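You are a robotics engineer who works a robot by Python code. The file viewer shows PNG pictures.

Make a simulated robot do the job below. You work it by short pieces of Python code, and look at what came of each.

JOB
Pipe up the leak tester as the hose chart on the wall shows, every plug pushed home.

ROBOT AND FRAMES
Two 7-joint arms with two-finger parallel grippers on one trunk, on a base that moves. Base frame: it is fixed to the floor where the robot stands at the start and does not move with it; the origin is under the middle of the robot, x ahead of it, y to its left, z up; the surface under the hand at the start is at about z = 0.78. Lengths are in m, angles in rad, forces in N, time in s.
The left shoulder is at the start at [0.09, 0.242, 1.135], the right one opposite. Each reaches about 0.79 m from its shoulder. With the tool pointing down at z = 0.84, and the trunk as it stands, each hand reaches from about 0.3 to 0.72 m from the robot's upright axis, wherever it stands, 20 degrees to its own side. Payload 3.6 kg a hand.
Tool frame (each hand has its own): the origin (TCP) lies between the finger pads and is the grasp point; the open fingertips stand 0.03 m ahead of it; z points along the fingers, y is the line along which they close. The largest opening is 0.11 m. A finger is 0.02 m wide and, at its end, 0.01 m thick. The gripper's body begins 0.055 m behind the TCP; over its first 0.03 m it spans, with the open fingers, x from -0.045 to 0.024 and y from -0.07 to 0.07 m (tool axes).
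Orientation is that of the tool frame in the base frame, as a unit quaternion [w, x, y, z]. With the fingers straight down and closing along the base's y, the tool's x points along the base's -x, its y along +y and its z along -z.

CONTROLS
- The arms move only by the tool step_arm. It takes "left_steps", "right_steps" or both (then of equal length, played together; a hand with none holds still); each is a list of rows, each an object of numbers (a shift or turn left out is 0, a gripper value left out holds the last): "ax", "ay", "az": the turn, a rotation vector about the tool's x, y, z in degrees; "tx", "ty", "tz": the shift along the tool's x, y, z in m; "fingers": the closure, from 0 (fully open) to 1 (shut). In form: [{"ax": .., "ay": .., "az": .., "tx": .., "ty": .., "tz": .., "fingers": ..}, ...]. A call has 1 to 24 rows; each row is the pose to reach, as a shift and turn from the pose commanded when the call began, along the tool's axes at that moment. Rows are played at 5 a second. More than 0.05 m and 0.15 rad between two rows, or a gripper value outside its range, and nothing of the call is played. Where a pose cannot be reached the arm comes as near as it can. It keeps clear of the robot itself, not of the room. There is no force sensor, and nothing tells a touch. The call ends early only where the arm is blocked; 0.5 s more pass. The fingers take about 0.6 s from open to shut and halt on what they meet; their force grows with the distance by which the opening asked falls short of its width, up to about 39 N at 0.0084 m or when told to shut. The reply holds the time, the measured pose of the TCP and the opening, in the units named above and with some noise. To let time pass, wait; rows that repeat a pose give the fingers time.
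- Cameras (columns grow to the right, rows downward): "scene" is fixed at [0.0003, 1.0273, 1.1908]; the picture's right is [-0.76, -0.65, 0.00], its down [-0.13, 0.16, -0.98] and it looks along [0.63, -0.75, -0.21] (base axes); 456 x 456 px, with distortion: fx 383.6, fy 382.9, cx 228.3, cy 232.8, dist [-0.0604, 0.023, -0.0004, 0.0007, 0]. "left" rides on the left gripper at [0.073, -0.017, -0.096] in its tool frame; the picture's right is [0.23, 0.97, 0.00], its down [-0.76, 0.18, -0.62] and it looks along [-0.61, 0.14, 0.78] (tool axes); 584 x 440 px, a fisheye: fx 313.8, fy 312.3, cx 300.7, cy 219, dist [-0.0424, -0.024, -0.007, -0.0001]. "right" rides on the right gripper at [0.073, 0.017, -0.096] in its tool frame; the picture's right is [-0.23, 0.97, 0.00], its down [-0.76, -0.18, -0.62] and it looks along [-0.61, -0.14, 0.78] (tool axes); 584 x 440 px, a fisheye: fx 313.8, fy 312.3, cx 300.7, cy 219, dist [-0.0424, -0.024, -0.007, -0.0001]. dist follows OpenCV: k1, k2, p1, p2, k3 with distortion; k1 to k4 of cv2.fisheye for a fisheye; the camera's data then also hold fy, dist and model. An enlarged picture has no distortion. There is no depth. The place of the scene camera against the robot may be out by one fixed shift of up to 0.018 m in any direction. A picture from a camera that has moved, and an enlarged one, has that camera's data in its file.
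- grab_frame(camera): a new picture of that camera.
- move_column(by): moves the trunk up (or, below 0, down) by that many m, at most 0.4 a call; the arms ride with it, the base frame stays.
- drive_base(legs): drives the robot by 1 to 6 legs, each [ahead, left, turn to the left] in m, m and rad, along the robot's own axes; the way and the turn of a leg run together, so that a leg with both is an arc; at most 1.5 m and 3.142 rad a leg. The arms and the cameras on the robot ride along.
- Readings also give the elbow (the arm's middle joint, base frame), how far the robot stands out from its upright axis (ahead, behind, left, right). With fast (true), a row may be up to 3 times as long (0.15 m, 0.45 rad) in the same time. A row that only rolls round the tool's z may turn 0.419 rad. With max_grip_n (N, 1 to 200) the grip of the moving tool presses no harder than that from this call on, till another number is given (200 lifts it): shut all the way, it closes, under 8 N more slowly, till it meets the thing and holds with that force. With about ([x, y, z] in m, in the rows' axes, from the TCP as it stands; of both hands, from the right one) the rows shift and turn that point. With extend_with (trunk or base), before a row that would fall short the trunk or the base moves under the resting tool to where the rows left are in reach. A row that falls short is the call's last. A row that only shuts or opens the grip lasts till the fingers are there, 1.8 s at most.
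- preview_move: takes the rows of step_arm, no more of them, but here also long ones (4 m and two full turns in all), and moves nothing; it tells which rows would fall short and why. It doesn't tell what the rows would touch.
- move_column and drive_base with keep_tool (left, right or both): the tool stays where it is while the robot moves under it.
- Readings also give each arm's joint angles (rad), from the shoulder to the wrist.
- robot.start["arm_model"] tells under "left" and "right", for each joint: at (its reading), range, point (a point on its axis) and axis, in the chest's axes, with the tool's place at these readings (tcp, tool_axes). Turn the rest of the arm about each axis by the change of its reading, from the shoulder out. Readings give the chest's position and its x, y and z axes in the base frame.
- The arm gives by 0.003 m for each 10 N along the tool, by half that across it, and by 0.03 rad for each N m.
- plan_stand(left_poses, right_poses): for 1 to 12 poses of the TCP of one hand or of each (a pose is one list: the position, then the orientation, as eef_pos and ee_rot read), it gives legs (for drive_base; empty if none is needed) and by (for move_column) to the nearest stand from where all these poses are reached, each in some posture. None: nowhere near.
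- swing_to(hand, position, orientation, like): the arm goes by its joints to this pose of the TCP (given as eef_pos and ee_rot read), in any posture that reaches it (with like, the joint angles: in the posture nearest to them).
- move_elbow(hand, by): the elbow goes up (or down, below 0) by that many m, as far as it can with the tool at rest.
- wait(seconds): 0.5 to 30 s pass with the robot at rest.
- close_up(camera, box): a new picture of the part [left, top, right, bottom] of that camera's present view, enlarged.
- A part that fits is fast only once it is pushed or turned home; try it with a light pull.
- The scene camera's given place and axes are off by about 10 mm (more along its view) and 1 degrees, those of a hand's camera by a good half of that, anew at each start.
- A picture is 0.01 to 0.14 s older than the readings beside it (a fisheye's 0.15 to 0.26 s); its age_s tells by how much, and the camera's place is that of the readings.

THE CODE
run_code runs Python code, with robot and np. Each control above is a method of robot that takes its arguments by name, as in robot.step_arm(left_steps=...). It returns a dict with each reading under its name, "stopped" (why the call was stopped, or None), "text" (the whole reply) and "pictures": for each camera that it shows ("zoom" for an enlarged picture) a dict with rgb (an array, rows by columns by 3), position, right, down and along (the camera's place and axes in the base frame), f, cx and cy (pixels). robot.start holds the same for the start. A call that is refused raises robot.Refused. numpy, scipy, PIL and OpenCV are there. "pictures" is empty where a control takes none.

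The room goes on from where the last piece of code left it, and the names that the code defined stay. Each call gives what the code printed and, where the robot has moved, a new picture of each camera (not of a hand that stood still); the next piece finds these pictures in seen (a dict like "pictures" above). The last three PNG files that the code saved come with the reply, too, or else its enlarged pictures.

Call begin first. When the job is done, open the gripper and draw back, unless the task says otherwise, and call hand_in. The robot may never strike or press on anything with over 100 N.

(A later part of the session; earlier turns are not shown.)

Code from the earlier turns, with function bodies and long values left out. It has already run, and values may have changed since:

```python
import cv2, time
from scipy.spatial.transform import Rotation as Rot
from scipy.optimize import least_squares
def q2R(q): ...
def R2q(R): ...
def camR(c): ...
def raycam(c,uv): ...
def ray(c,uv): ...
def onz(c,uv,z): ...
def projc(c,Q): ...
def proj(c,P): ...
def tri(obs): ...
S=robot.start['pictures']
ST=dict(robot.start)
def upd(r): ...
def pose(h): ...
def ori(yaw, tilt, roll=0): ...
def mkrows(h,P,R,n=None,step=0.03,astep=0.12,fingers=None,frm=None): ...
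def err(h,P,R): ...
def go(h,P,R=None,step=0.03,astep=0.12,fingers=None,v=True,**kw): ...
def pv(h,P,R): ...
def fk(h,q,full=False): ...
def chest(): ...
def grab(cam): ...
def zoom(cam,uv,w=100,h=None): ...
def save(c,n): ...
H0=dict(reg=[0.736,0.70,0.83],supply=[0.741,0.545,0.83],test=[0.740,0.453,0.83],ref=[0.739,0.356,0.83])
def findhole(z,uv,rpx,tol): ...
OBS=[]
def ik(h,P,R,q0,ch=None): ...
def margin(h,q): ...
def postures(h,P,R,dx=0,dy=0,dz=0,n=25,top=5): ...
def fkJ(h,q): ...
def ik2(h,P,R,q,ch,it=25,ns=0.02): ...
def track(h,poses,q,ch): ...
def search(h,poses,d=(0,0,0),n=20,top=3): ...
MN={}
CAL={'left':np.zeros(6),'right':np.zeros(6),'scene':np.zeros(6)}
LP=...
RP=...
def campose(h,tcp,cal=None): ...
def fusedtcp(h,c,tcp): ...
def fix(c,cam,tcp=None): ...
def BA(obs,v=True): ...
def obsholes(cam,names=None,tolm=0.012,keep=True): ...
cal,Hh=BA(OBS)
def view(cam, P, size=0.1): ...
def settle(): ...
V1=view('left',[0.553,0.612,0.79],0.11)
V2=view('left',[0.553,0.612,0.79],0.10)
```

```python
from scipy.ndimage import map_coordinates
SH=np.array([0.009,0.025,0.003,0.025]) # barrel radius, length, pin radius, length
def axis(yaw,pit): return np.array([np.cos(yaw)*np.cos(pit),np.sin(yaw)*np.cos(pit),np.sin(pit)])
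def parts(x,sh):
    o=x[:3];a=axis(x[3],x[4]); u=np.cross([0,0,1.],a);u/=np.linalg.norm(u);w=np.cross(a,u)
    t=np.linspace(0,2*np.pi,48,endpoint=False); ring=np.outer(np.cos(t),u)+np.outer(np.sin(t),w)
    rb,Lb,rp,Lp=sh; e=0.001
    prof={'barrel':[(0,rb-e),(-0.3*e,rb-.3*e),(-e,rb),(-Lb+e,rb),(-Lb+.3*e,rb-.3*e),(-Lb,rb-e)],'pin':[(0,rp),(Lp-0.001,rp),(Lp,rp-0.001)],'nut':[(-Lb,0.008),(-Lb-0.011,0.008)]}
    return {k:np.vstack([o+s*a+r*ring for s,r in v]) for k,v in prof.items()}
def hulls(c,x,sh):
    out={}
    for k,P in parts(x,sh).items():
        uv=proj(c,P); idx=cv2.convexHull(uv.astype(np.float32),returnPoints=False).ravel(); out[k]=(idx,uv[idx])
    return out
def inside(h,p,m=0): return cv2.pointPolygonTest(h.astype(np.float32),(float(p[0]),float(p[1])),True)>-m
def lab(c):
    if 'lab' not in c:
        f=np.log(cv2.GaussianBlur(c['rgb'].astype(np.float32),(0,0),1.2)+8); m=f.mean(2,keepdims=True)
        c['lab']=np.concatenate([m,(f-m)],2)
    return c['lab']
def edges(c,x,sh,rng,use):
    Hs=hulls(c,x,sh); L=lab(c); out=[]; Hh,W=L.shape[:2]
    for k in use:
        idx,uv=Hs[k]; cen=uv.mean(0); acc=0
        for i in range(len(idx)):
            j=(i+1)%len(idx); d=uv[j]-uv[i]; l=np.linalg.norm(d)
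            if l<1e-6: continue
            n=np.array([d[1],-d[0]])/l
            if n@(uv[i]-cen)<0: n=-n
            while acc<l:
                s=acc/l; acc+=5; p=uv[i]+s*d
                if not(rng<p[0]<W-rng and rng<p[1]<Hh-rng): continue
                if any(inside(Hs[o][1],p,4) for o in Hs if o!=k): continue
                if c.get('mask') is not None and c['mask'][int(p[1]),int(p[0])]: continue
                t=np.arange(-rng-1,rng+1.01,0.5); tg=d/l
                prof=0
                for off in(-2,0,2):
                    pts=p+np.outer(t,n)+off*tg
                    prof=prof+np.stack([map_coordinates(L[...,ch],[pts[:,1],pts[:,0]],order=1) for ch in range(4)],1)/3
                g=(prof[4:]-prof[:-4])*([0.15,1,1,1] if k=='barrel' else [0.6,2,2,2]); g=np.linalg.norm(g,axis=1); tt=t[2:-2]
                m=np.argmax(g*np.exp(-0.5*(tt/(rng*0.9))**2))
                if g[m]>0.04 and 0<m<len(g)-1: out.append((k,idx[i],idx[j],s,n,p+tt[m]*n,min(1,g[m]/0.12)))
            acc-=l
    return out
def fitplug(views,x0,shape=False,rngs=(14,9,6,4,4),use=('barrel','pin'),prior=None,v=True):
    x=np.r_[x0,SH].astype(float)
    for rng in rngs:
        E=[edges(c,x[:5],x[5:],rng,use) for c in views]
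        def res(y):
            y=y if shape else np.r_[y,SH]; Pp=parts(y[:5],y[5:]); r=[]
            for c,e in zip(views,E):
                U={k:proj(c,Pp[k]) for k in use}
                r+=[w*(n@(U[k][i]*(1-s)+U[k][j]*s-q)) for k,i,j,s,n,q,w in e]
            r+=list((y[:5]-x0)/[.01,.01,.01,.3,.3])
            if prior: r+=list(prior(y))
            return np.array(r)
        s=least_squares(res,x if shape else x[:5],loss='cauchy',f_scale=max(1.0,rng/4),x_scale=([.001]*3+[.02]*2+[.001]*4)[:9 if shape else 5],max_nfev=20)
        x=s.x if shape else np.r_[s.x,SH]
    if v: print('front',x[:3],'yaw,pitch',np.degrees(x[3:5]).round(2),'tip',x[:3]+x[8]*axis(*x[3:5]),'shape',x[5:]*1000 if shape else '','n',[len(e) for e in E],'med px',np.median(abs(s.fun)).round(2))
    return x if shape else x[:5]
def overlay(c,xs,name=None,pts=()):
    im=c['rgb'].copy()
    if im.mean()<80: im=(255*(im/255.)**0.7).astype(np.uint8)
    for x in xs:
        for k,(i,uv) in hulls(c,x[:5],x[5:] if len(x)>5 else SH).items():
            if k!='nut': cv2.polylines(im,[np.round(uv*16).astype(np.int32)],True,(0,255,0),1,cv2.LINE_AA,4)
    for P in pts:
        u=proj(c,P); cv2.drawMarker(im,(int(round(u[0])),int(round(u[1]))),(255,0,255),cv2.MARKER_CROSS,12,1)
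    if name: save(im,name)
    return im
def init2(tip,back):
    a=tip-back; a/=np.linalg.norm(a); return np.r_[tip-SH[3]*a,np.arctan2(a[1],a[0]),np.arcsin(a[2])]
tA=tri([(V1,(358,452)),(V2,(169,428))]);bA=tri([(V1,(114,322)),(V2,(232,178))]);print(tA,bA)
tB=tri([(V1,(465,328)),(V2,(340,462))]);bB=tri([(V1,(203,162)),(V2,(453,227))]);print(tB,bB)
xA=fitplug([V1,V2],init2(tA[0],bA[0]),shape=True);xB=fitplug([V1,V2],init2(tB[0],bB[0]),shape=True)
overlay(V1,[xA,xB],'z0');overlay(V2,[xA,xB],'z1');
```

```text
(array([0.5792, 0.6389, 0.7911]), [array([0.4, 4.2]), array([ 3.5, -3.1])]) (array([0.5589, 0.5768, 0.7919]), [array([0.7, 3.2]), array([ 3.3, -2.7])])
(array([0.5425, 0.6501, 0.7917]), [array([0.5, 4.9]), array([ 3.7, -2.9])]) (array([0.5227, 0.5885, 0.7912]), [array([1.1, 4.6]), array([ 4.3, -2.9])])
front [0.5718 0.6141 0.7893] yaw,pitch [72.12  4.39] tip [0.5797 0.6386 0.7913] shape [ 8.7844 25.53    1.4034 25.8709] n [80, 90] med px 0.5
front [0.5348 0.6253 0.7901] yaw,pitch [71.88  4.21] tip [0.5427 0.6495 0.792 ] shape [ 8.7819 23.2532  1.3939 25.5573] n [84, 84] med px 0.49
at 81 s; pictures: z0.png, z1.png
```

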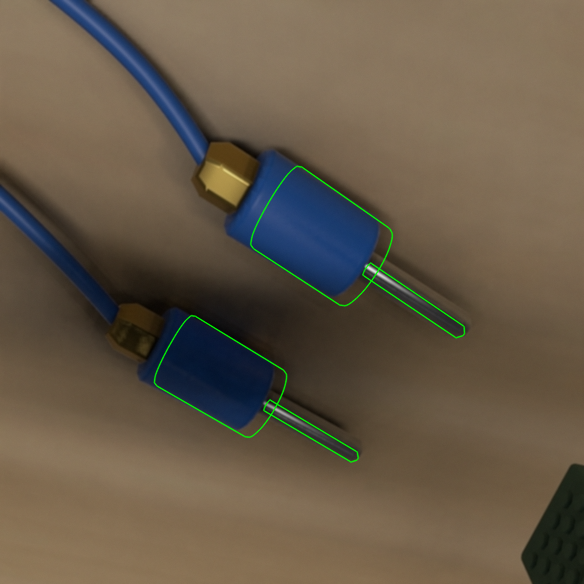

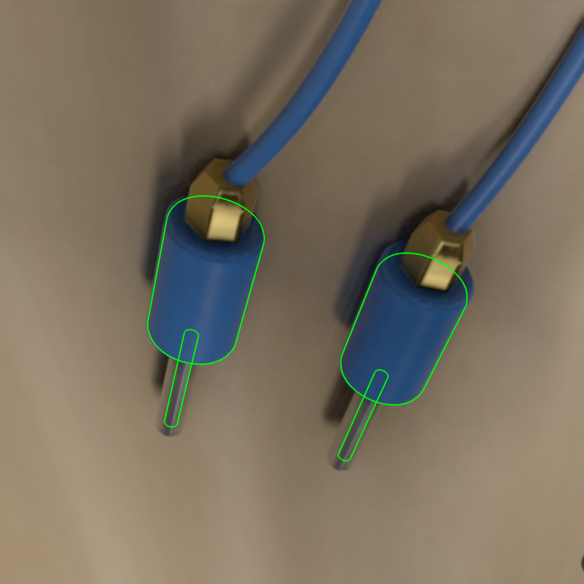

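```python
SH=np.array([0.009,0.026,0.0028,0.028])
xA=fitplug([V1,V2],init2(tA[0],bA[0]),shape=True,use=('barrel',),rngs=(25,16,9,6,4,4));xB=fitplug([V1,V2],init2(tB[0],bB[0]),shape=True,use=('barrel',),rngs=(25,16,9,6,4,4))
overlay(V1,[xA,xB],'z0');overlay(V2,[xA,xB],'z1');
for c in (V1,V2):
    for x in (xA,xB): fitplug([c],x[:5],use=('barrel',))
```

```text
front [0.5707 0.6108 0.7884] yaw,pitch [72.1   1.33] tip [0.5793 0.6375 0.7891] shape [ 8.8354 22.1311  2.8    28.    ] n [48, 50] med px 0.46
front [0.5338 0.6223 0.7892] yaw,pitch [71.81  0.56] tip [0.5425 0.6489 0.7895] shape [ 8.7816 18.2025  2.8    28.    ] n [46, 40] med px 0.08
front [0.5719 0.6108 0.7861] yaw,pitch [70.58 -2.38] tip [0.5812 0.6372 0.785 ] shape  n [54] med px 0.02
front [0.5355 0.6229 0.7843] yaw,pitch [70.89 -3.85] tip [0.5447 0.6493 0.7824] shape  n [61] med px 0.01
front [0.5731 0.6185 0.7847] yaw,pitch [71.35  4.39] tip [0.582  0.645  0.7869] shape  n [62] med px 0.05
front [0.535  0.6296 0.7859] yaw,pitch [70.65  3.7 ] tip [0.5443 0.6559 0.7877] shape  n [60] med px 0.05
at 81 s; pictures: z0.png, z1.png
```

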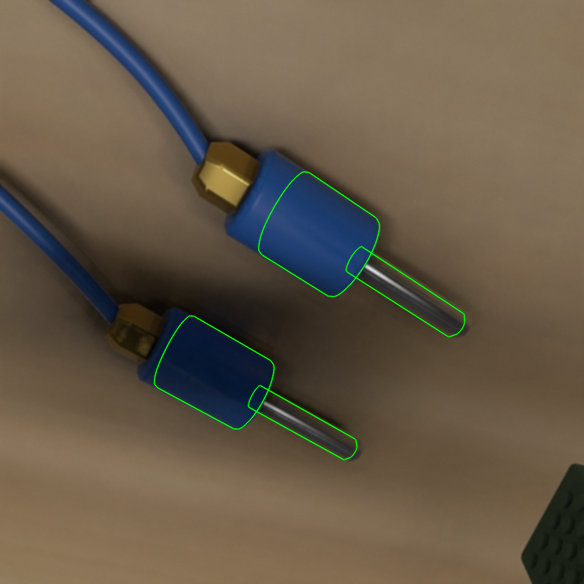

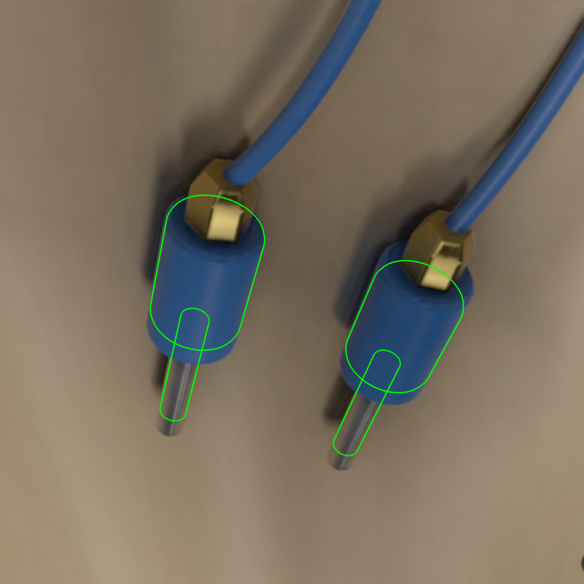

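```python
SH=np.array([0.0087,0.025,0.0028,0.028])
pr=lambda y:[(y[2]-0.790)/0.00005,y[4]/0.001]
R_={}
for nm,c in (('V1',V1),('V2',V2)):
    xs=[]
    for x in (np.r_[0.5712,0.6115,0.79,np.radians(72),0],np.r_[0.5345,0.623,0.79,np.radians(72),0]):
        xs.append(fitplug([c],x,shape=True,use=('barrel',),prior=pr,rngs=(22,16,9,6,4,4)))
    overlay(c,xs,'z'+nm)
print(onz(V1,[(358,452),(465,328)],0.79),onz(V2,[(169,428),(340,462)],0.79))
```

```text
front [0.5696 0.6104 0.79  ] yaw,pitch [72.02 -0.  ] tip [0.5783 0.6371 0.79  ] shape [  8.8211 313.282    2.8     28.    ] n [53] med px 0.06
front [0.5334 0.622  0.79  ] yaw,pitch [71.89 -0.  ] tip [0.5421 0.6487 0.79  ] shape [ 8.7453 25.0587  2.8    28.    ] n [59] med px 0.01
front [0.5712 0.6115 0.79  ] yaw,pitch [72. -0.] tip [0.5799 0.6381 0.79  ] shape [  8.675  236.1515   2.8     28.    ] n [0] med px 0.0
front [0.5344 0.6238 0.79  ] yaw,pitch [76.37  0.  ] tip [0.541  0.6511 0.79  ] shape [  8.7175 249.4929   2.8     28.    ] n [19] med px 0.43
[[0.5788 0.6387 0.79  ]
 [0.5423 0.6502 0.79  ]] [[0.5804 0.6412 0.79  ]
 [0.5434 0.6533 0.79  ]]
at 81 s; pictures: zV1.png, zV2.png
```

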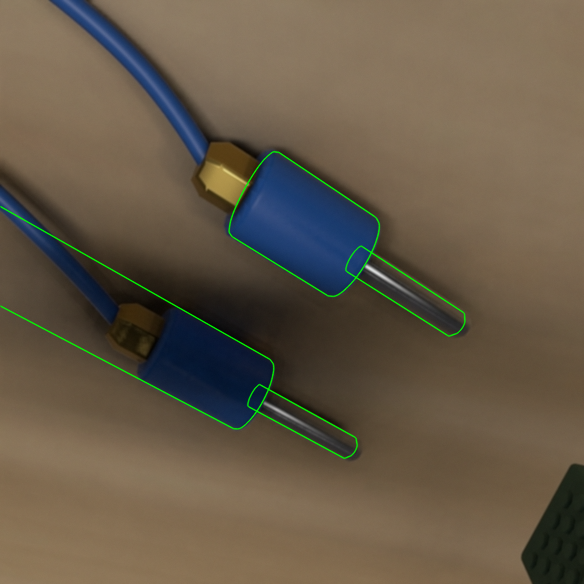

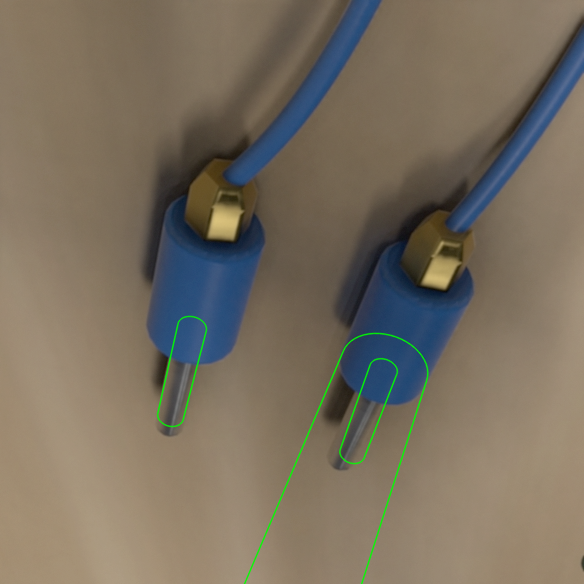

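```python
SH=np.array([0.00875,0.025,0.0028,0.029])
def shifted(c,d):
    e=dict(c); e['position']=c['position']+d; return e
def fitplug(views,x0,shape=False,rngs=(22,14,9,6,4,4),use=('barrel',),prior=None,v=True,tips=None,sn=0.0007):
    nv=len(views); x0=np.array(x0,float); x=np.r_[x0,SH,np.zeros(3*nv)]
    for c in views: lab(c)
    for rng in rngs:
        E=[edges(shifted(c,x[9+3*i:12+3*i]),x[:5],x[5:9],rng,use) for i,c in enumerate(views)]
        W=[np.ones(len(e)) for e in E]
        def eres(y):
            Pp=parts(y[:5],y[5:9]); out=[]
            for m,(c,e) in enumerate(zip(views,E)):
                cc=shifted(c,y[9+3*m:12+3*m]); U={k:proj(cc,Pp[k]) for k in use}
                out.append(np.array([w*(n@(U[k][i]*(1-s)+U[k][j]*s-q)) for k,i,j,s,n,q,w in e]))
            return out
        def res(y):
            r=[e*w/1.5 for e,w in zip(eres(y),W)]
            r+=[(y[:5]-x0)/[.01,.01,.01,.2,.2],(y[5:9]-SH)/(0.001 if shape else 1e-6),y[9:]/sn]
            if tips:
                for m,t in enumerate(tips):
                    if t is not None: r.append((proj(shifted(views[m],y[9+3*m:12+3*m]),y[:3]+y[8]*axis(*y[3:5]))-t)/1.0)
            if prior: r.append(np.array(prior(y)))
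            return np.concatenate(r)
        for it in range(3):
            s=least_squares(res,x,x_scale=[.001]*3+[.02]*2+[.001]*(4+3*nv),max_nfev=6); x=s.x
            W=[1/np.sqrt(1+(e/max(1.0,rng/3))**2) for e in eres(x)]
    sd=np.sqrt(np.diag(np.linalg.pinv(s.jac.T@s.jac)))
    if v: print('front',x[:3],'yaw,pitch',np.degrees(x[3:5]).round(2),'+-',np.degrees(sd[3:5]).round(2),'tip',x[:3]+x[8]*axis(*x[3:5]),x[5:9]*1000 if shape else '','n',[len(e) for e in E],'med px',np.median(abs(np.concatenate(eres(x)))).round(2),'shift mm',(x[9:]*1000).round(1))
    for m,c in enumerate(views): c['shift']=x[9+3*m:12+3*m]
    return x[:9] if shape else x[:5]
_ov=overlay
def overlay(c,xs,name=None,pts=()): return _ov(shifted(c,c.get('shift',0)),xs,name,pts)
xA=fitplug([V1,V2],np.r_[0.5702,0.6108,0.791,np.radians(72),0],shape=True)
xB=fitplug([V1,V2],np.r_[0.5336,0.6222,0.791,np.radians(72),0],shape=True)
overlay(V1,[xA,xB],'z0');overlay(V2,[xA,xB],'z1');
```

```text
front [0.5702 0.611  0.7911] yaw,pitch [71.9  0.4] +- [0.3  0.97] tip [0.5792 0.6386 0.7913] [ 8.669  24.9992  2.8    29.    ] n [51, 56] med px 0.43 shift mm [ 1.1  0.6  0.2 -1.1 -0.6 -0.2]
front [0.5339 0.6224 0.7915] yaw,pitch [71.94 -0.01] +- [0.26 0.77] tip [0.5429 0.65   0.7915] [ 8.6437 25.0013  2.8    29.    ] n [60, 56] med px 0.04 shift mm [ 1.   0.6  0.3 -1.  -0.6 -0.3]
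at 81 s; pictures: z0.png, z1.png
```

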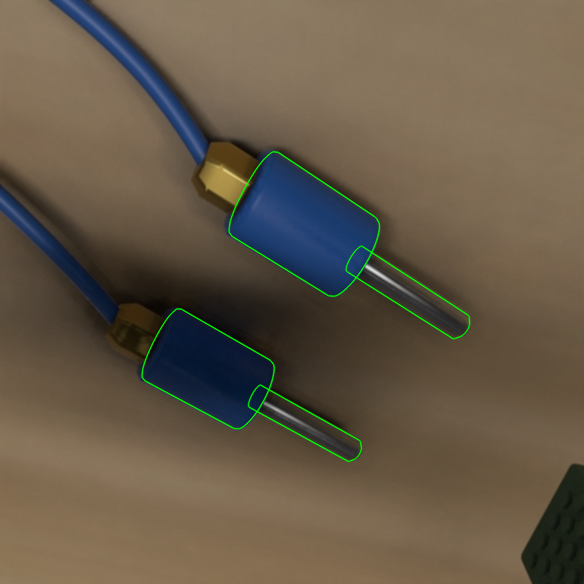

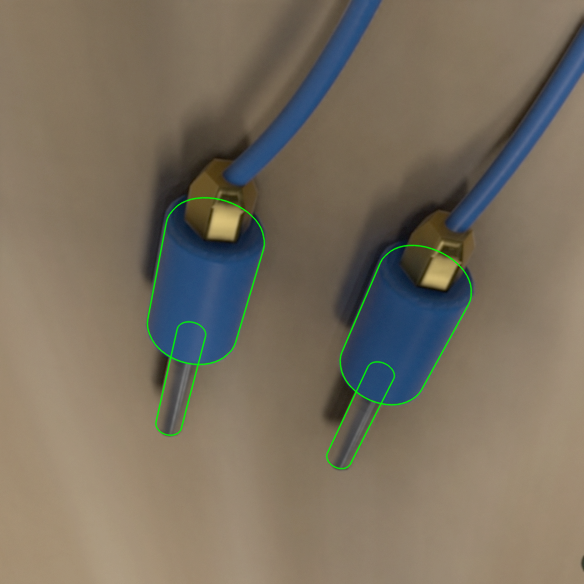

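```python
SH=np.array([0.00868,0.0256,0.0028,0.029])
def grip(h,w,**kw):
    f=float(np.clip(1-w/0.11,0,1)); r=upd(robot.step_arm(**{h+'_steps':[dict(fingers=f)]},**kw)); return r
def fingerview(h,size=0.06,y=0):
    p,R=pose(h); c=view(h,p+R@[0,y,0.025],size); p,R=c['tcp']; w=ST[h+'_width']
    return c,[p+R@[sx*0.01,sy*w/2,0.03] for sx in(1,-1) for sy in(1,-1)]
FV=[]
for y in(-0.055,0.055):
    c,pts=fingerview('left',0.05,y);FV.append(c);overlay(c,[],'f%d'%len(FV),pts)
grip('left',0.032);settle();print(ST['left_width'])
c,pts=fingerview('left',0.07);FV.append(c);overlay(c,[],'f3',pts);
```

```text
0.0319
at 82 s; pictures: scene, left, f1.png, f2.png, f3.png
```

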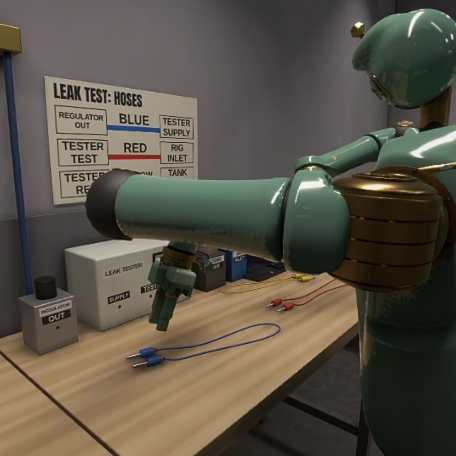

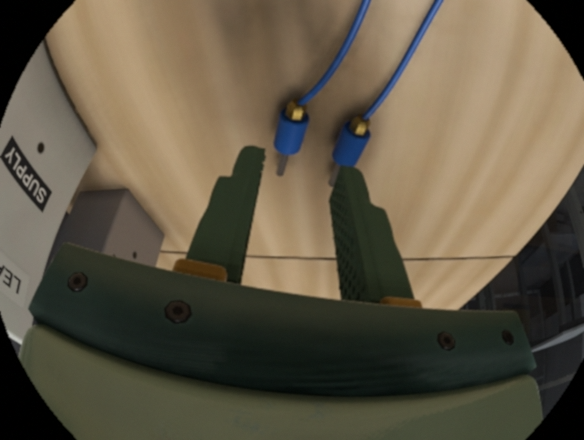

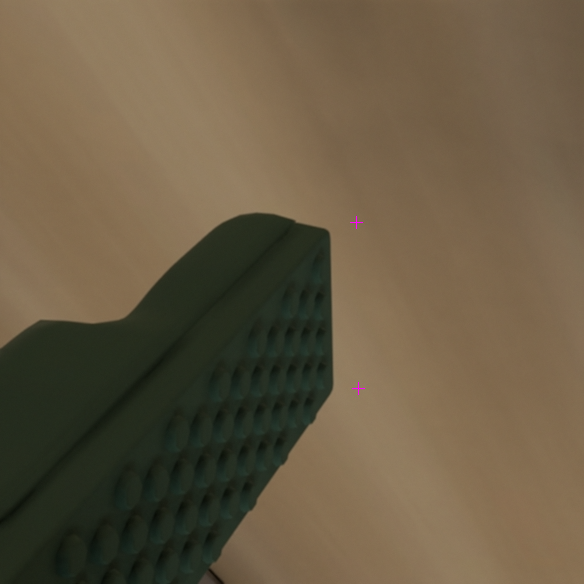

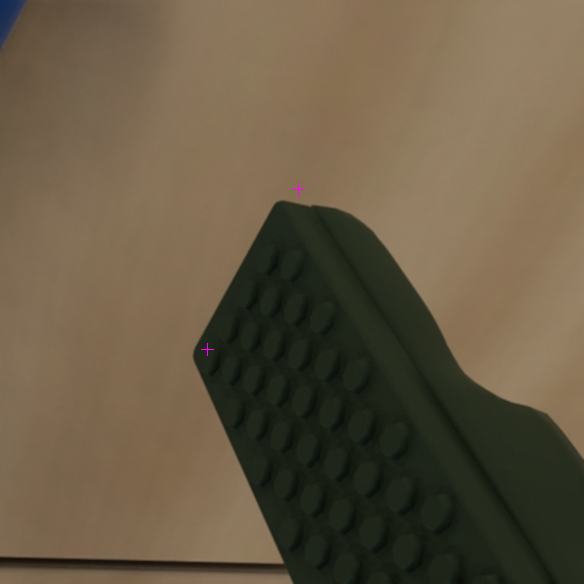

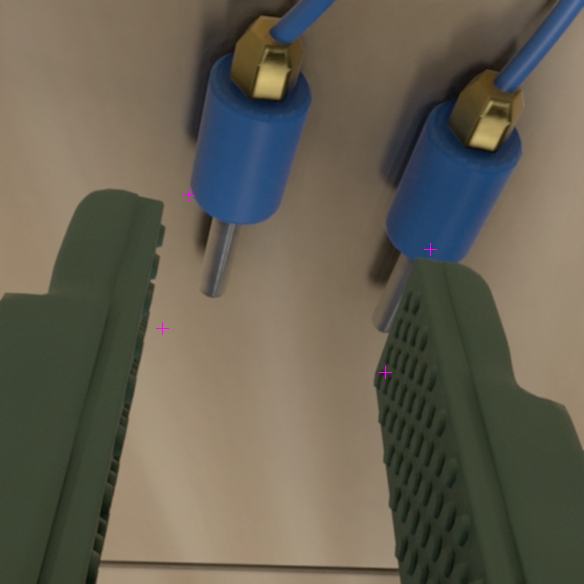

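```python
FO=[('left',FV[0],(329,231),1,-1,0.1099),('left',FV[0],(333,388),-1,-1,0.1099),('left',FV[1],(279,201),1,1,0.1099),('left',FV[1],(193,356),-1,1,0.1099),
    ('left',FV[2],(163,202),1,-1,0.0319),('left',FV[2],(413,259),1,1,0.0319),('left',FV[2],(374,380),-1,1,0.0319)]
go('right',[0.47,0.28,0.93],ori(0,5));settle()
for y in(-0.055,0.055):
    c,pts=fingerview('right',0.05,y);FV.append(c);overlay(c,[],'f%d'%len(FV),pts)
grip('right',0.032);settle();print(ST['right_width'])
c,pts=fingerview('right',0.07);FV.append(c);overlay(c,[],'f6',pts);
```

```text
right at [0.4716 0.2785 0.9286] err mm [-1.6  1.5  1.4] deg [ 0.58  0.04 -0.09] w 0.1098 q [2.239, 0.586, -2.119, 2.012, -1.806, 1.36, -2.218]
0.032
at 86 s; pictures: scene, right, f4.png, f5.png, f6.png
```

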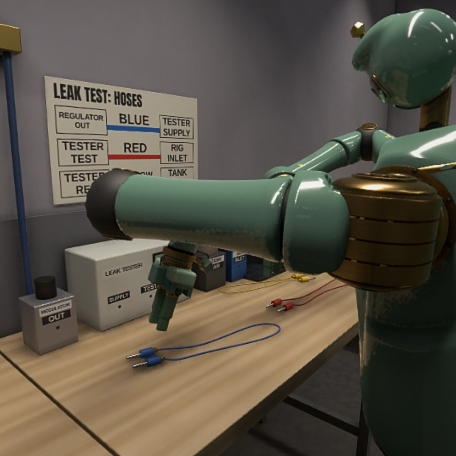

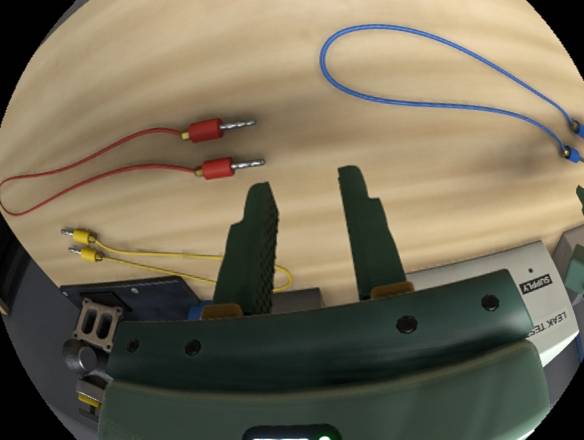

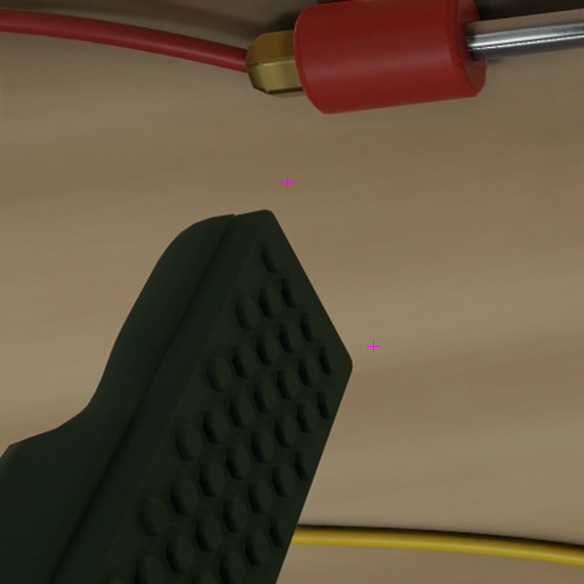

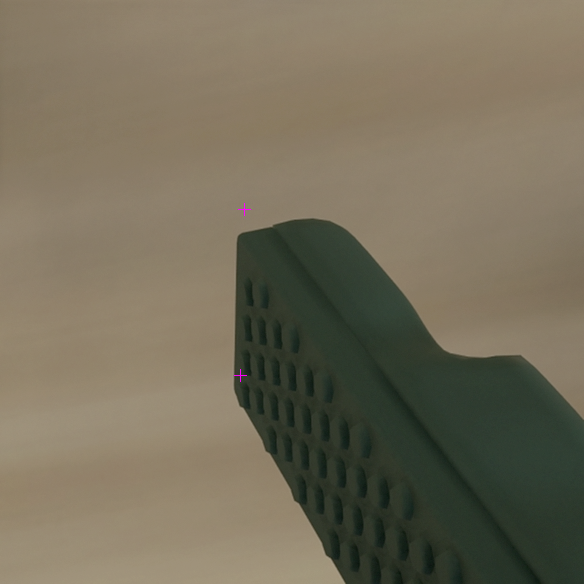

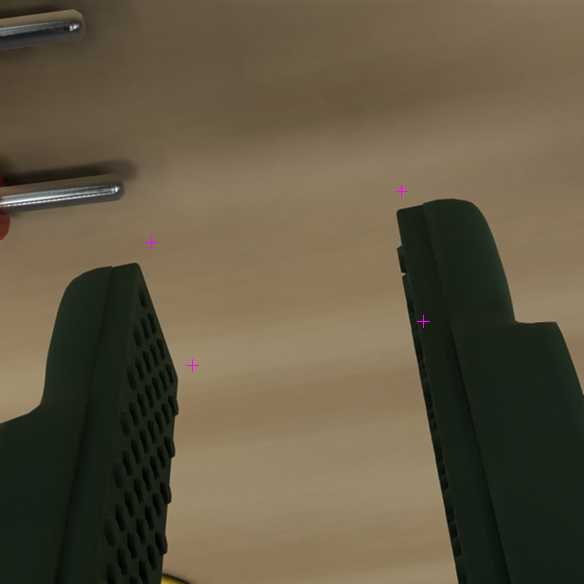

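```python
FO+=[('right',FV[3],(270,209),1,-1,0.1098),('right',FV[3],(353,367),-1,-1,0.1098),('right',FV[4],(238,234),1,1,0.1098),('right',FV[4],(234,391),-1,1,0.1098),
     ('right',FV[5],(138,263),1,-1,0.032),('right',FV[5],(397,209),1,1,0.032),('right',FV[5],(178,384),-1,-1,0.032)]
def addobs(cam,n,c,uv,P0):
    # c is a fixed view: rebuild a raw record from its tool pose
    p,R=c['tcp']; Rm,tm=MN[cam]; cc={k:c[k] for k in('f','cx','cy')}; cc['position']=p+R@tm; cc['right'],cc['down'],cc['along']=(R@Rm).T
    OBS.append(dict(cam=cam,n=n,c=cc,uv=np.array(uv,float),tcp=(p,R))); H0.setdefault(n,np.array(P0))
for nm,x0 in(('pA',xA),('pB',xB)):
    x=fitplug([V1,V2],x0[:5],sn=0.003)
    for c in(V1,V2): addobs('left',nm,c,proj(shifted(c,c['shift']),x[:3]),x[:3])
FG=np.array([0.01,0.0,0.03])
def BA(obs,v=True):
    names=sorted({o['n'] for o in obs}); views=sorted({(o['cam'],tuple(o['tcp'][0])) for o in obs})
    nb=15+3*len(names)
    T=[fusedtcp(o['cam'],o['c'],o['tcp']) for o in obs]; D=[raycam(o['c'],o['uv']) for o in obs]; DF=[raycam(f[1],f[2]) for f in FO]
    vi=[views.index((o['cam'],tuple(o['tcp'][0]))) for o in obs]
    def res(x,pri=True):
        r=[]
        for o,t,d,j in zip(obs,T,D,vi):
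            k=0 if o['cam']=='left' else 6; dv=x[nb+6*j:nb+6*j+6]; i=15+3*names.index(o['n'])
            p,R=campose(o['cam'],(t[0]+dv[:3],cv2.Rodrigues(dv[3:])[0]@t[1]),x[k:k+6]); Q=(x[i:i+3]-p)@R
            r+=list((Q-d*np.linalg.norm(Q))*1000/0.12)
        for (h,c,uv,sx,sy,w),d in zip(FO,DF):
            k=0 if h=='left' else 6; p,R=campose(h,(np.zeros(3),np.eye(3)),x[k:k+6]); Q=(np.array([sx*x[12],sy*(w/2+x[13]),x[14]])-p)@R
            r+=list((Q-d*np.linalg.norm(Q))*1000/0.15)
        if pri:
            for k in(0,6): r+=list(x[k:k+3]/0.010)+list(x[k+3:k+6]/0.005)
            r+=list((x[12:15]-[0.01,0.0005,0.03])/[0.001,0.001,0.002])
            dv=x[nb:].reshape(-1,6); r+=list((dv/[.0006,.0006,.0006,.001,.001,.001]).ravel())
        return np.array(r)
    x0=np.r_[CAL['left'],CAL['right'],FG,np.concatenate([H0[n] for n in names]),np.zeros(6*len(views))]
    s=least_squares(res,x0,loss='soft_l1',f_scale=2,x_scale=0.001,max_nfev=25)
    x=s.x; sd=np.sqrt(np.diag(np.linalg.pinv(s.jac.T@s.jac)))
    cal={'left':x[:6],'right':x[6:12]};Hh={n:x[15+3*i:18+3*i] for i,n in enumerate(names)}
    if v:
        e=res(x,False).reshape(-1,3)*0.12
        print('rms mm',np.sqrt((e**2).sum(1).mean()),'max',np.linalg.norm(e,axis=1).max(),'pose rms',x[nb:].reshape(-1,6).std(0)*1000,'finger',x[12:15],sd[12:15])
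        for i,k in enumerate(('left','right')): print(k,np.degrees(cal[k][:3]),cal[k][3:]*1000,'sd',np.degrees(sd[6*i:6*i+3]),sd[6*i+3:6*i+6]*1000)
        for i,n in enumerate(names): print(n,Hh[n],sd[15+3*i:18+3*i]*1000)
        for vw,dv in zip(views,x[nb:].reshape(-1,6)): print(vw[0],np.array(vw[1]),(dv*1000).round(1))
    return cal,Hh,x[12:15]
cal,Hh,FG=BA(OBS);CAL.update(cal);H0.update(Hh)
```

```text
front [0.5701 0.6117 0.7908] yaw,pitch [71.7  -0.05] +- [0.29 0.9 ] tip [0.5792 0.6393 0.7907]  n [54, 56] med px 0.05 shift mm [ 1.6  1.6 -1.2 -1.6 -1.7  1.2]
front [0.534  0.6232 0.7906] yaw,pitch [71.92 -0.26] +- [0.25 0.75] tip [0.543  0.6508 0.7905]  n [61, 56] med px 0.04 shift mm [ 1.   1.3 -0.2 -1.  -1.4  0.3]
rms mm 0.09795449473575543 max 0.42093033806291213 pose rms [0.5014 0.406  0.5968 0.7101 0.1803 0.2794] finger [0.0097 0.0007 0.0291] [0.0001 0.0001 0.0008]
left [ 1.1484  0.1098 -0.1433] [-6.1515  2.2584  4.1124] sd [0.0904 0.0921 0.0447] [0.2596 0.2617 0.7163]
right [ 0.2246  0.3022 -0.0066] [ 9.3138 -1.7466 -2.2525] sd [0.09   0.071  0.0465] [0.3002 0.2044 0.718 ]
pA [0.5693 0.6128 0.7882] [0.6417 0.7106 1.2698]
pB [0.5324 0.6245 0.7886] [0.5129 0.7605 1.2885]
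ref [0.7302 0.3602 0.83  ] [0.515  0.3053 0.6361]
reg [0.73   0.7054 0.8299] [0.6694 0.4991 0.7008]
rig [0.7303 0.0866 0.83  ] [0.8123 0.4117 0.7216]
supply [0.7301 0.5502 0.8299] [0.4843 0.2877 0.637 ]
tank [0.7303 0.2003 0.8301] [0.6285 0.2881 0.6649]
test [0.7302 0.4552 0.83  ] [0.4523 0.302  0.6231]
left [0.5199 0.6202 0.9214] [ 0.2  0.4 -0.7  0.5  0.3  0.1]
left [0.5396 0.6005 0.8793] [ 0.2  0.   0.3  0.  -0.1  0.1]
left [0.5502 0.568  0.8723] [-0.2 -0.  -0.3 -0.   0.1 -0.1]
left [0.5595 0.5197 0.9596] [ 0.8  0.2 -1.2  0.9  0.2  0.1]
left [0.5785 0.5005 0.9016] [-0.1  0.1 -0.4  0.1  0.2 -0.4]
left [0.6009 0.5205 0.979 ] [-0.6  0.1  0.1 -0.1  0.2  0.2]
left [0.6022 0.5994 0.9189] [-0.1  0.5  1.2 -0.1 -0.3  0.5]
left [0.6215 0.68   0.8905] [-0.3 -0.3 -0.1 -0.5  0.1 -0. ]
left [0.6406 0.6207 0.8898] [-0.1 -0.8  0.1 -0.1 -0.  -0.1]
left [0.6409 0.5809 0.8779] [-0.  -0.4  0.2 -0.3 -0.  -0. ]
left [0.6578 0.6288 0.9289] [ 0.7  0.3  0.4  0.1 -0.2  0. ]
right [0.52   0.2814 0.9183] [-0.  -0.4  1.   0.1 -0.4 -0.2]
right [0.5485 0.0995 0.9706] [-1.5 -0.5  0.8  2.4  0.  -0.6]
right [0.5796 0.1425 0.986 ] [ 0.3 -0.3 -0.9 -0.   0.2 -0.3]
right [0.5797 0.3592 0.9007] [-0.3  0.1  0.1  0.3  0.   0.4]
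right [0.5806 0.1009 0.9099] [ 0.2  0.7 -0.3 -0.3  0.1  0.4]
right [0.5992 0.1685 0.9399] [ 0.8  0.8 -0.4 -1.3 -0.1 -0.2]
right [0.6402 0.3014 0.9516] [-0.1 -0.3  0.3 -0.7 -0.1  0.4]
right [0.6405 0.2011 0.8814] [-0.1 -0.1 -0.2 -0.4  0.1  0.1]
at 86 s; pictures: none, as the robot has not moved
```

```python
ZP=0.7887; TILT=30; BACK=0.0268; ZG=0.8117
def refix(c,cam):
    c['position'],R=campose(cam,c['tcp']); c['right'],c['down'],c['along']=R.T; c.pop('shift',None); return c
for c in(V1,V2): refix(c,'left')
flat=lambda y:[(y[2]-ZP)/0.0003,y[4]/0.005]
xA=fitplug([V1,V2],np.r_[H0['pA'],np.radians(72),0],prior=flat);xB=fitplug([V1,V2],np.r_[H0['pB'],np.radians(72),0],prior=flat)
def grasppose(x,dz=0):
    a=axis(x[3],0); P=x[:3]-BACK*a; P[2]=ZG+dz; return P,ori(np.degrees(x[3]),TILT)
def fine(h,P,R,tol=0.0008,n=3):
    for i in range(n):
        settle(); e,a=err(h,P,R)
        if np.linalg.norm(e)<tol and np.linalg.norm(a)<0.25: break
        upd(robot.step_arm(**{h+'_steps':mkrows(h,P,R,n=2)}))
    else: settle()
    e,a=err(h,P,R); print(h,'fine',pose(h)[0],(e*1000).round(1),a.round(2))
go('right',[0.50,0.20,0.98],ori(0,25))
P,R=grasppose(xA,0.025)
go('left',P,R,fingers=1-0.028/0.11);fine('left',P,R)
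V3=view('left',xA[:3],0.08);x=fitplug([V3],xA,prior=flat);overlay(V3,[x],'z0')
cp,cR=chest();print('fk',cp+cR@fk('left',ST['left_joint angles'])[0])
```

```text
front [0.5688 0.6125 0.7888] yaw,pitch [71.75 -0.03] +- [0.27 0.27] tip [0.5779 0.6401 0.7888]  n [52, 57] med px 0.48 shift mm [ 0.6 -0.  -0.6 -0.6  0.  -0.2]
front [0.5322 0.6243 0.7889] yaw,pitch [71.81 -0.08] +- [0.26 0.27] tip [0.5412 0.6518 0.7889]  n [60, 56] med px 0.47 shift mm [ 0.4  0.  -0.8 -0.4 -0.  -0.3]
right at [0.5    0.2007 0.9798] err mm [ 0.  -0.7  0.2] deg [-0.42 -0.18 -0.21] w 0.032 q [2.431, 0.887, -2.213, 2.197, -2.107, 1.295, -2.196]
left at [0.5589 0.5883 0.8384] err mm [ 1.5 -1.2 -1.7] deg [0.52 0.06 0.42] w 0.0276 q [1.791, 0.3, -1.962, 1.496, -2.491, 1.934, -1.274]
left fine [0.5608 0.588  0.8357] [-0.4 -0.9  1. ] [ 0.15 -0.27 -0.03]
front [0.5693 0.6127 0.7889] yaw,pitch [72.24  0.  ] +- [0.22 0.28] tip [0.5781 0.6403 0.7889]  n [72] med px 0.46 shift mm [-0.  -0.  -1.2]
fk [0.5604 0.5888 0.8351]
at 93 s; pictures: scene, right, left, z0.png
```

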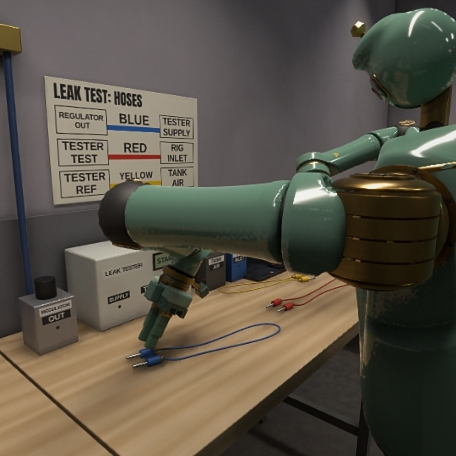

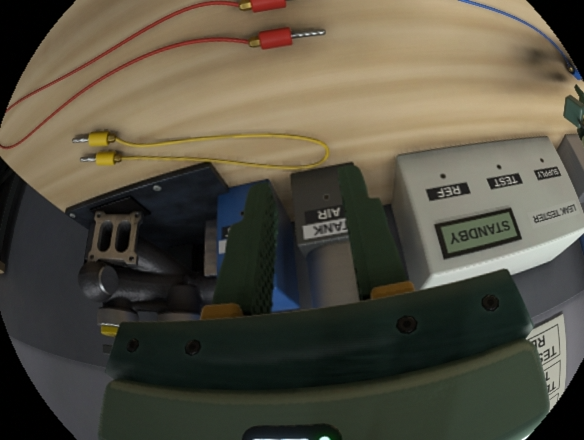

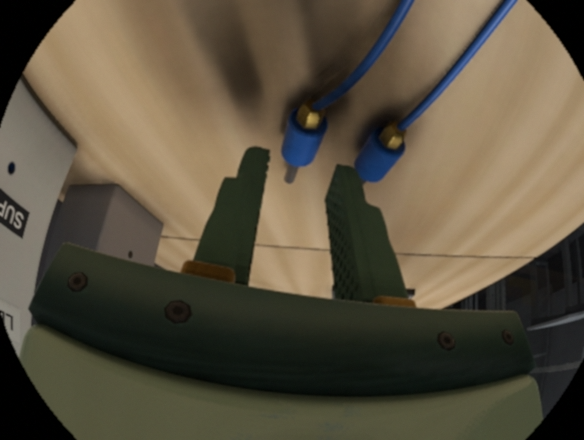

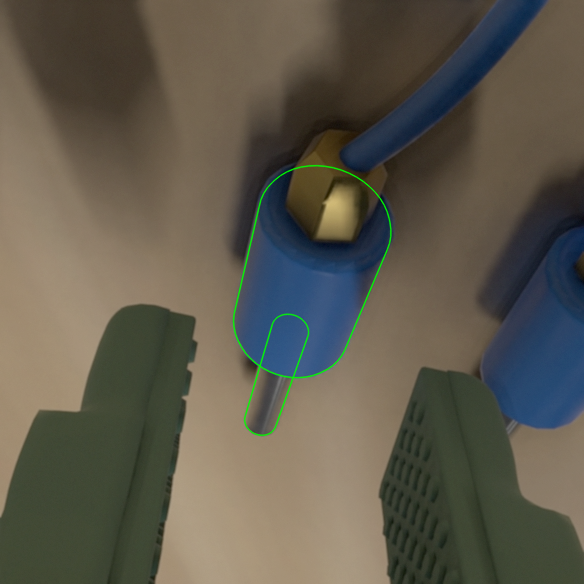

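```python
SH[0]=0.00885;SH[1]=0.026
P,R=grasppose(xA)
go('left',P+[0,0,0.006],R,step=0.01);settle();go('left',P,R,step=0.003);settle()
V4=view('left',xA[:3],0.08);x=fitplug([V4],xA,prior=flat);overlay(V4,[x],'z0');print(pose('left')[0])
grip('left',0);settle();print(ST['left_width'],pose('left')[0])
V5=view('left',xA[:3],0.08);overlay(V5,[x],'z1');
```

```text
left at [0.5605 0.5864 0.8182] err mm [-0.1  0.7 -0.5] deg [ 0.1   0.41 -0.03] w 0.0276 q [1.749, 0.281, -1.974, 1.459, -2.505, 1.908, -1.246]
left at [0.5602 0.5886 0.8113] err mm [ 0.2 -1.5  0.4] deg [-0.22  0.04 -0.05] w 0.0276 q [1.737, 0.276, -1.981, 1.445, -2.506, 1.901, -1.248]
front [0.5694 0.6128 0.7888] yaw,pitch [72.25  0.02] +- [0.21 0.28] tip [0.5782 0.6404 0.7888]  n [68] med px 0.06 shift mm [-0.  -0.  -0.5]
[0.5601 0.5885 0.8114]
0.0167 [0.5607 0.5879 0.8107]
at 97 s; pictures: scene, left, z0.png, z1.png
```

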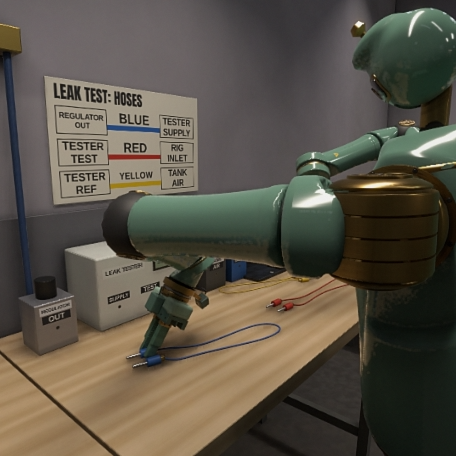

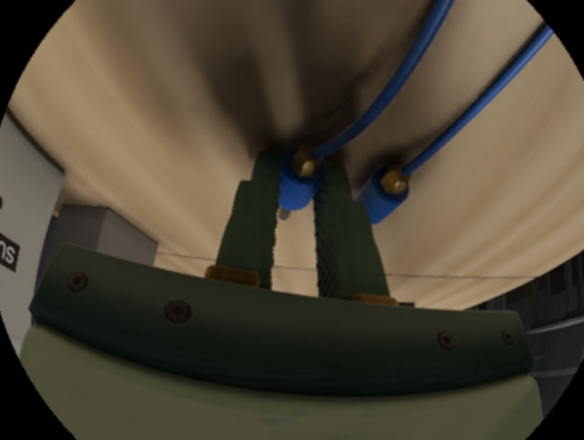

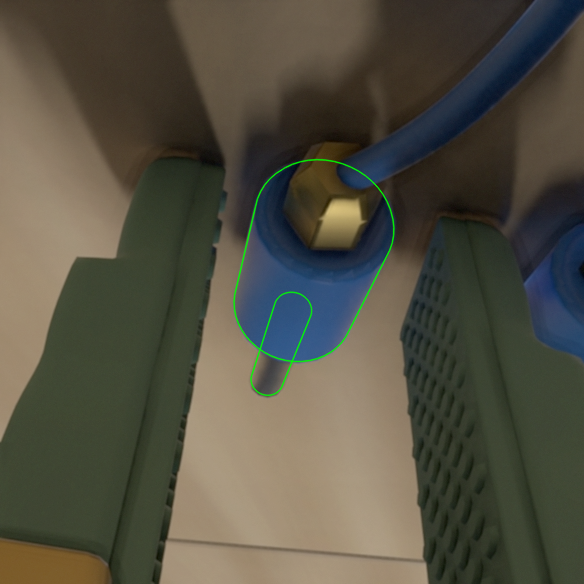

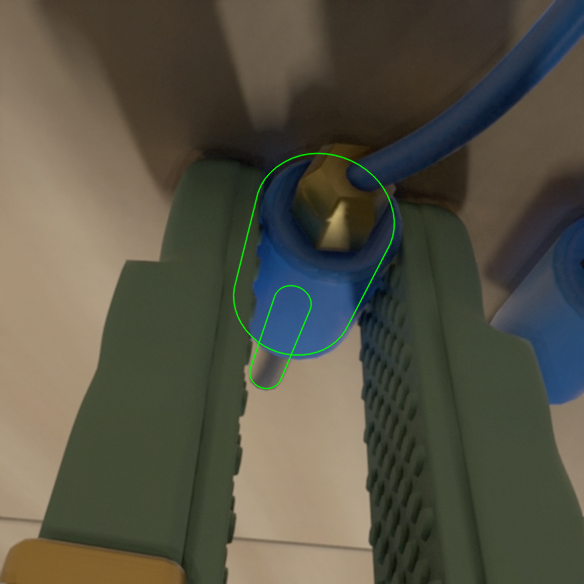

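```python
p,R=pose('left')
go('left',p+[0,0,0.045],R,step=0.01)
go('left',[0.61,0.56,0.86],ori(0,30),step=0.015,astep=0.08)
settle()
def toolplug(h):
    p,R=pose(h); a=R@np.array([-np.cos(np.radians(TILT)),0,np.sin(np.radians(TILT))]); up=R@np.array([-np.sin(np.radians(TILT)),0,-np.cos(np.radians(TILT))])
    f=p+0.026*a-0.0225*up; return np.r_[f,np.arctan2(a[1],a[0]),np.arcsin(a[2])]
x=toolplug('left');V=view('left',x[:3],0.07);overlay(V,[x],'z0')
search('right',[([0.48,0.2,1.08],ori(45,30)),([0.64,0.30,0.89],ori(70,30)),([0.64,0.40,0.89],ori(70,30))],n=30);
```

```text
left at [0.558  0.587  0.8566] err mm [ 2.7  0.9 -0.9] deg [ 0.06 -0.09 -0.02] w 0.0161 q [1.841, 0.295, -1.974, 1.508, -2.456, 1.962, -1.286]
left at [0.6129 0.5618 0.8586] err mm [-2.9 -1.8  1.4] deg [ 0.33 -0.09  0.09] w 0.0161 q [1.848, 0.504, -1.963, 1.677, -2.445, 1.227, -2.079]
  margin 0.4 elbow zmin 1.03 [[1.82, 1.13, -1.17, 2.12, 2.22, -1.71, 0.76], [1.43, 0.53, -1.17, 1.28, 1.92, -1.47, -0.16], [1.47, 0.3, -1.23, 1.18, 1.82, -1.42, -0.03]]
  margin 0.4 elbow zmin 0.97 [[1.44, 0.98, -0.68, 2.12, 2.27, -2.06, 0.95], [1.19, 0.36, -0.68, 1.28, 1.72, -1.84, -0.07], [1.26, 0.17, -0.78, 1.18, 1.6, -1.75, 0.01]]
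  margin 0.37 elbow zmin 1.0 [[1.36, 0.92, -0.57, 2.12, -2.38, 2.19, 2.63], [1.32, 0.47, -0.95, 1.28, -2.29, 1.63, 2.05], [1.38, 0.26, -1.04, 1.19, -2.33, 1.55, 2.22]]
at 103 s; pictures: scene, left, z0.png
```

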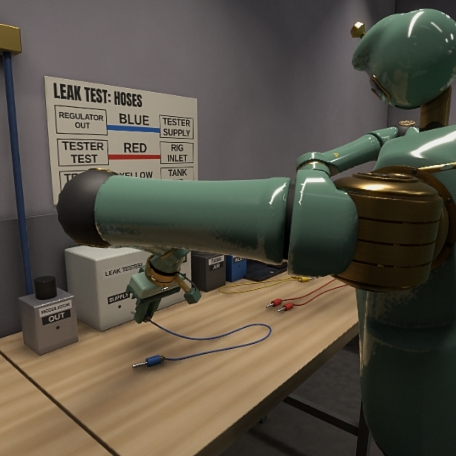

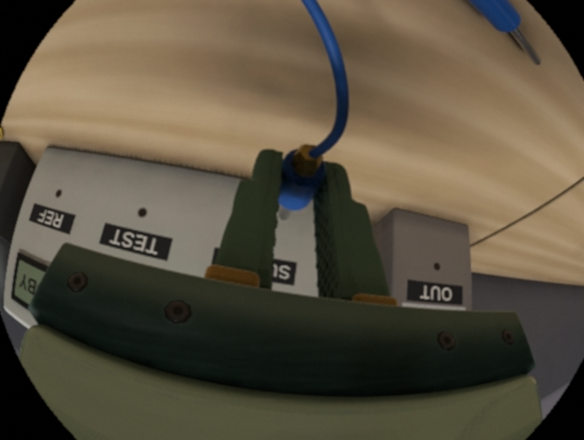

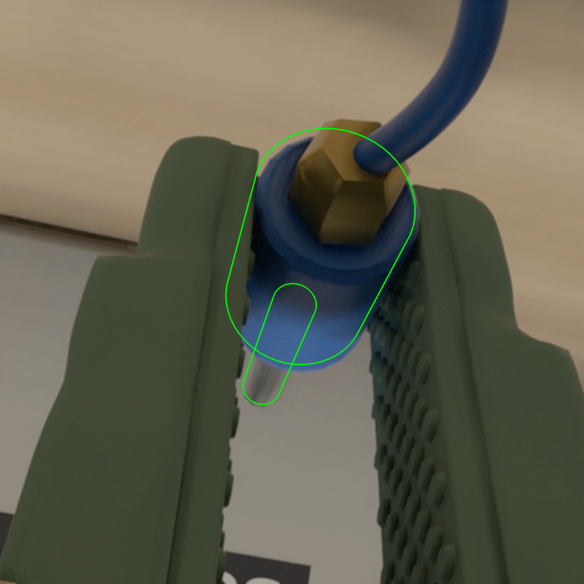

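```python
go('right',[0.48,0.15,1.10],ori(20,28),fingers=0)
P=[0.50,0.15,1.10]
q,e,el=ik2('right',P,ori(45,30),[1.82,1.13,-1.17,2.12,2.22,-1.71,0.76],chest(),it=12,ns=0.003);print(q,e,el)
try:
    r=upd(robot.swing_to(hand='right',position=P,orientation=R2q(ori(45,30)),like=[float(a) for a in q]));print(r['text'])
except robot.Refused as ex: print(ex)
pv('right',[0.62,0.34,0.90],ori(65,30))
```

```text
right at [0.4784 0.1488 1.1009] err mm [ 1.6  1.2 -0.9] deg [0.14 0.24 0.22] w 0.11 q [2.674, 1.169, -2.072, 2.142, -1.831, 1.504, -2.988]
[ 1.8374  1.173  -1.1446  1.9673  2.312  -1.7803  0.6086] 6.938893903907228e-17 [ 0.2395 -0.0923  1.1393]
time_s: 109.4
left_eef_pos: [0.6127, 0.5598, 0.8587]
left_ee_rot: [0.258, 0.001, 0.966, -0.001]
left_width: 0.0161
left_joint angles: [1.857, 0.511, -1.95, 1.689, -2.447, 1.255, -2.093]
left_elbow: [0.3814, 0.797, 1.1234]
right_eef_pos: [0.4994, 0.15, 1.1002]
right_ee_rot: [0.239, -0.37, 0.893, 0.098]
right_width: 0.11
right_joint angles: [1.88, 1.178, -1.168, 1.965, 2.334, -1.789, 0.609]
right_elbow: [0.2381, -0.0893, 1.1389]
trunk travel left (down, up): [-0.237, 0.526]
robot x, y, heading: [0.001, 0.43, -0.005]
stands out: [0.635, 0.27, 0.443, 0.592]
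chest position: [0.079, 0.4276, 1.1188]
chest axes: [[0.9763, -0.0008, -0.2162], [0.0009, 1.0, 0.0001], [0.2162, -0.0002, 0.9763]]
every row is in reach
at 110 s; pictures: scene, right
```

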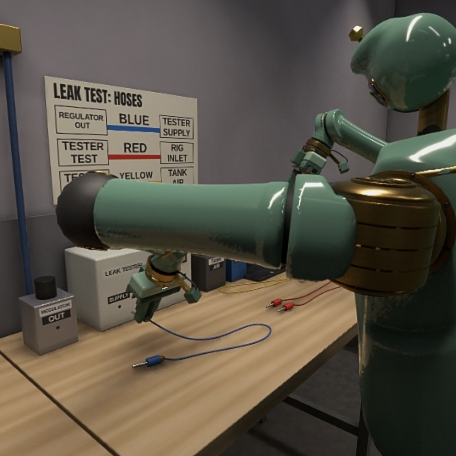

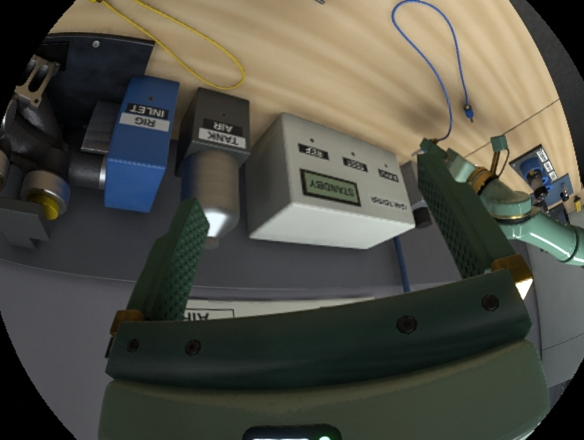

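```python
go('right',[0.58,0.30,0.97],ori(60,30));go('right',[0.63,0.36,0.88],ori(68,32))
go('left',[0.660,0.5502,0.8525],ori(0,30),step=0.012);settle()
x=toolplug('left');print(x)
VL=view('left',x[:3],0.06);VR=view('right',x[:3]+[0.012,0,0],0.09)
overlay(VL,[x],'z0',[H0['supply']]);overlay(VR,[x],'z1',[H0['supply']]);save(VR,'z2')
```

```text
right at [0.5808 0.3011 0.9685] err mm [-0.8 -1.1  1.5] deg [ 0.03 -0.11 -0.16] w 0.11 q [1.592, 0.709, -1.234, 1.71, 1.937, -1.515, 0.353]
right at [0.6293 0.3593 0.8808] err mm [ 0.7  0.7 -0.8] deg [ 0.03 -0.19 -0.09] w 0.11 q [1.433, 0.45, -1.216, 1.342, 1.817, -1.368, -0.019]
left at [0.6598 0.5516 0.8542] err mm [ 0.2 -1.4 -1.7] deg [ 0.08 -0.09  0.14] w 0.0161 q [1.812, 0.408, -1.92, 1.435, -2.347, 1.182, -2.222]
[ 0.6859  0.5517  0.8318 -0.0019 -0.0016]
at 115 s; pictures: scene, right, left, z0.png, z1.png, z2.png
```

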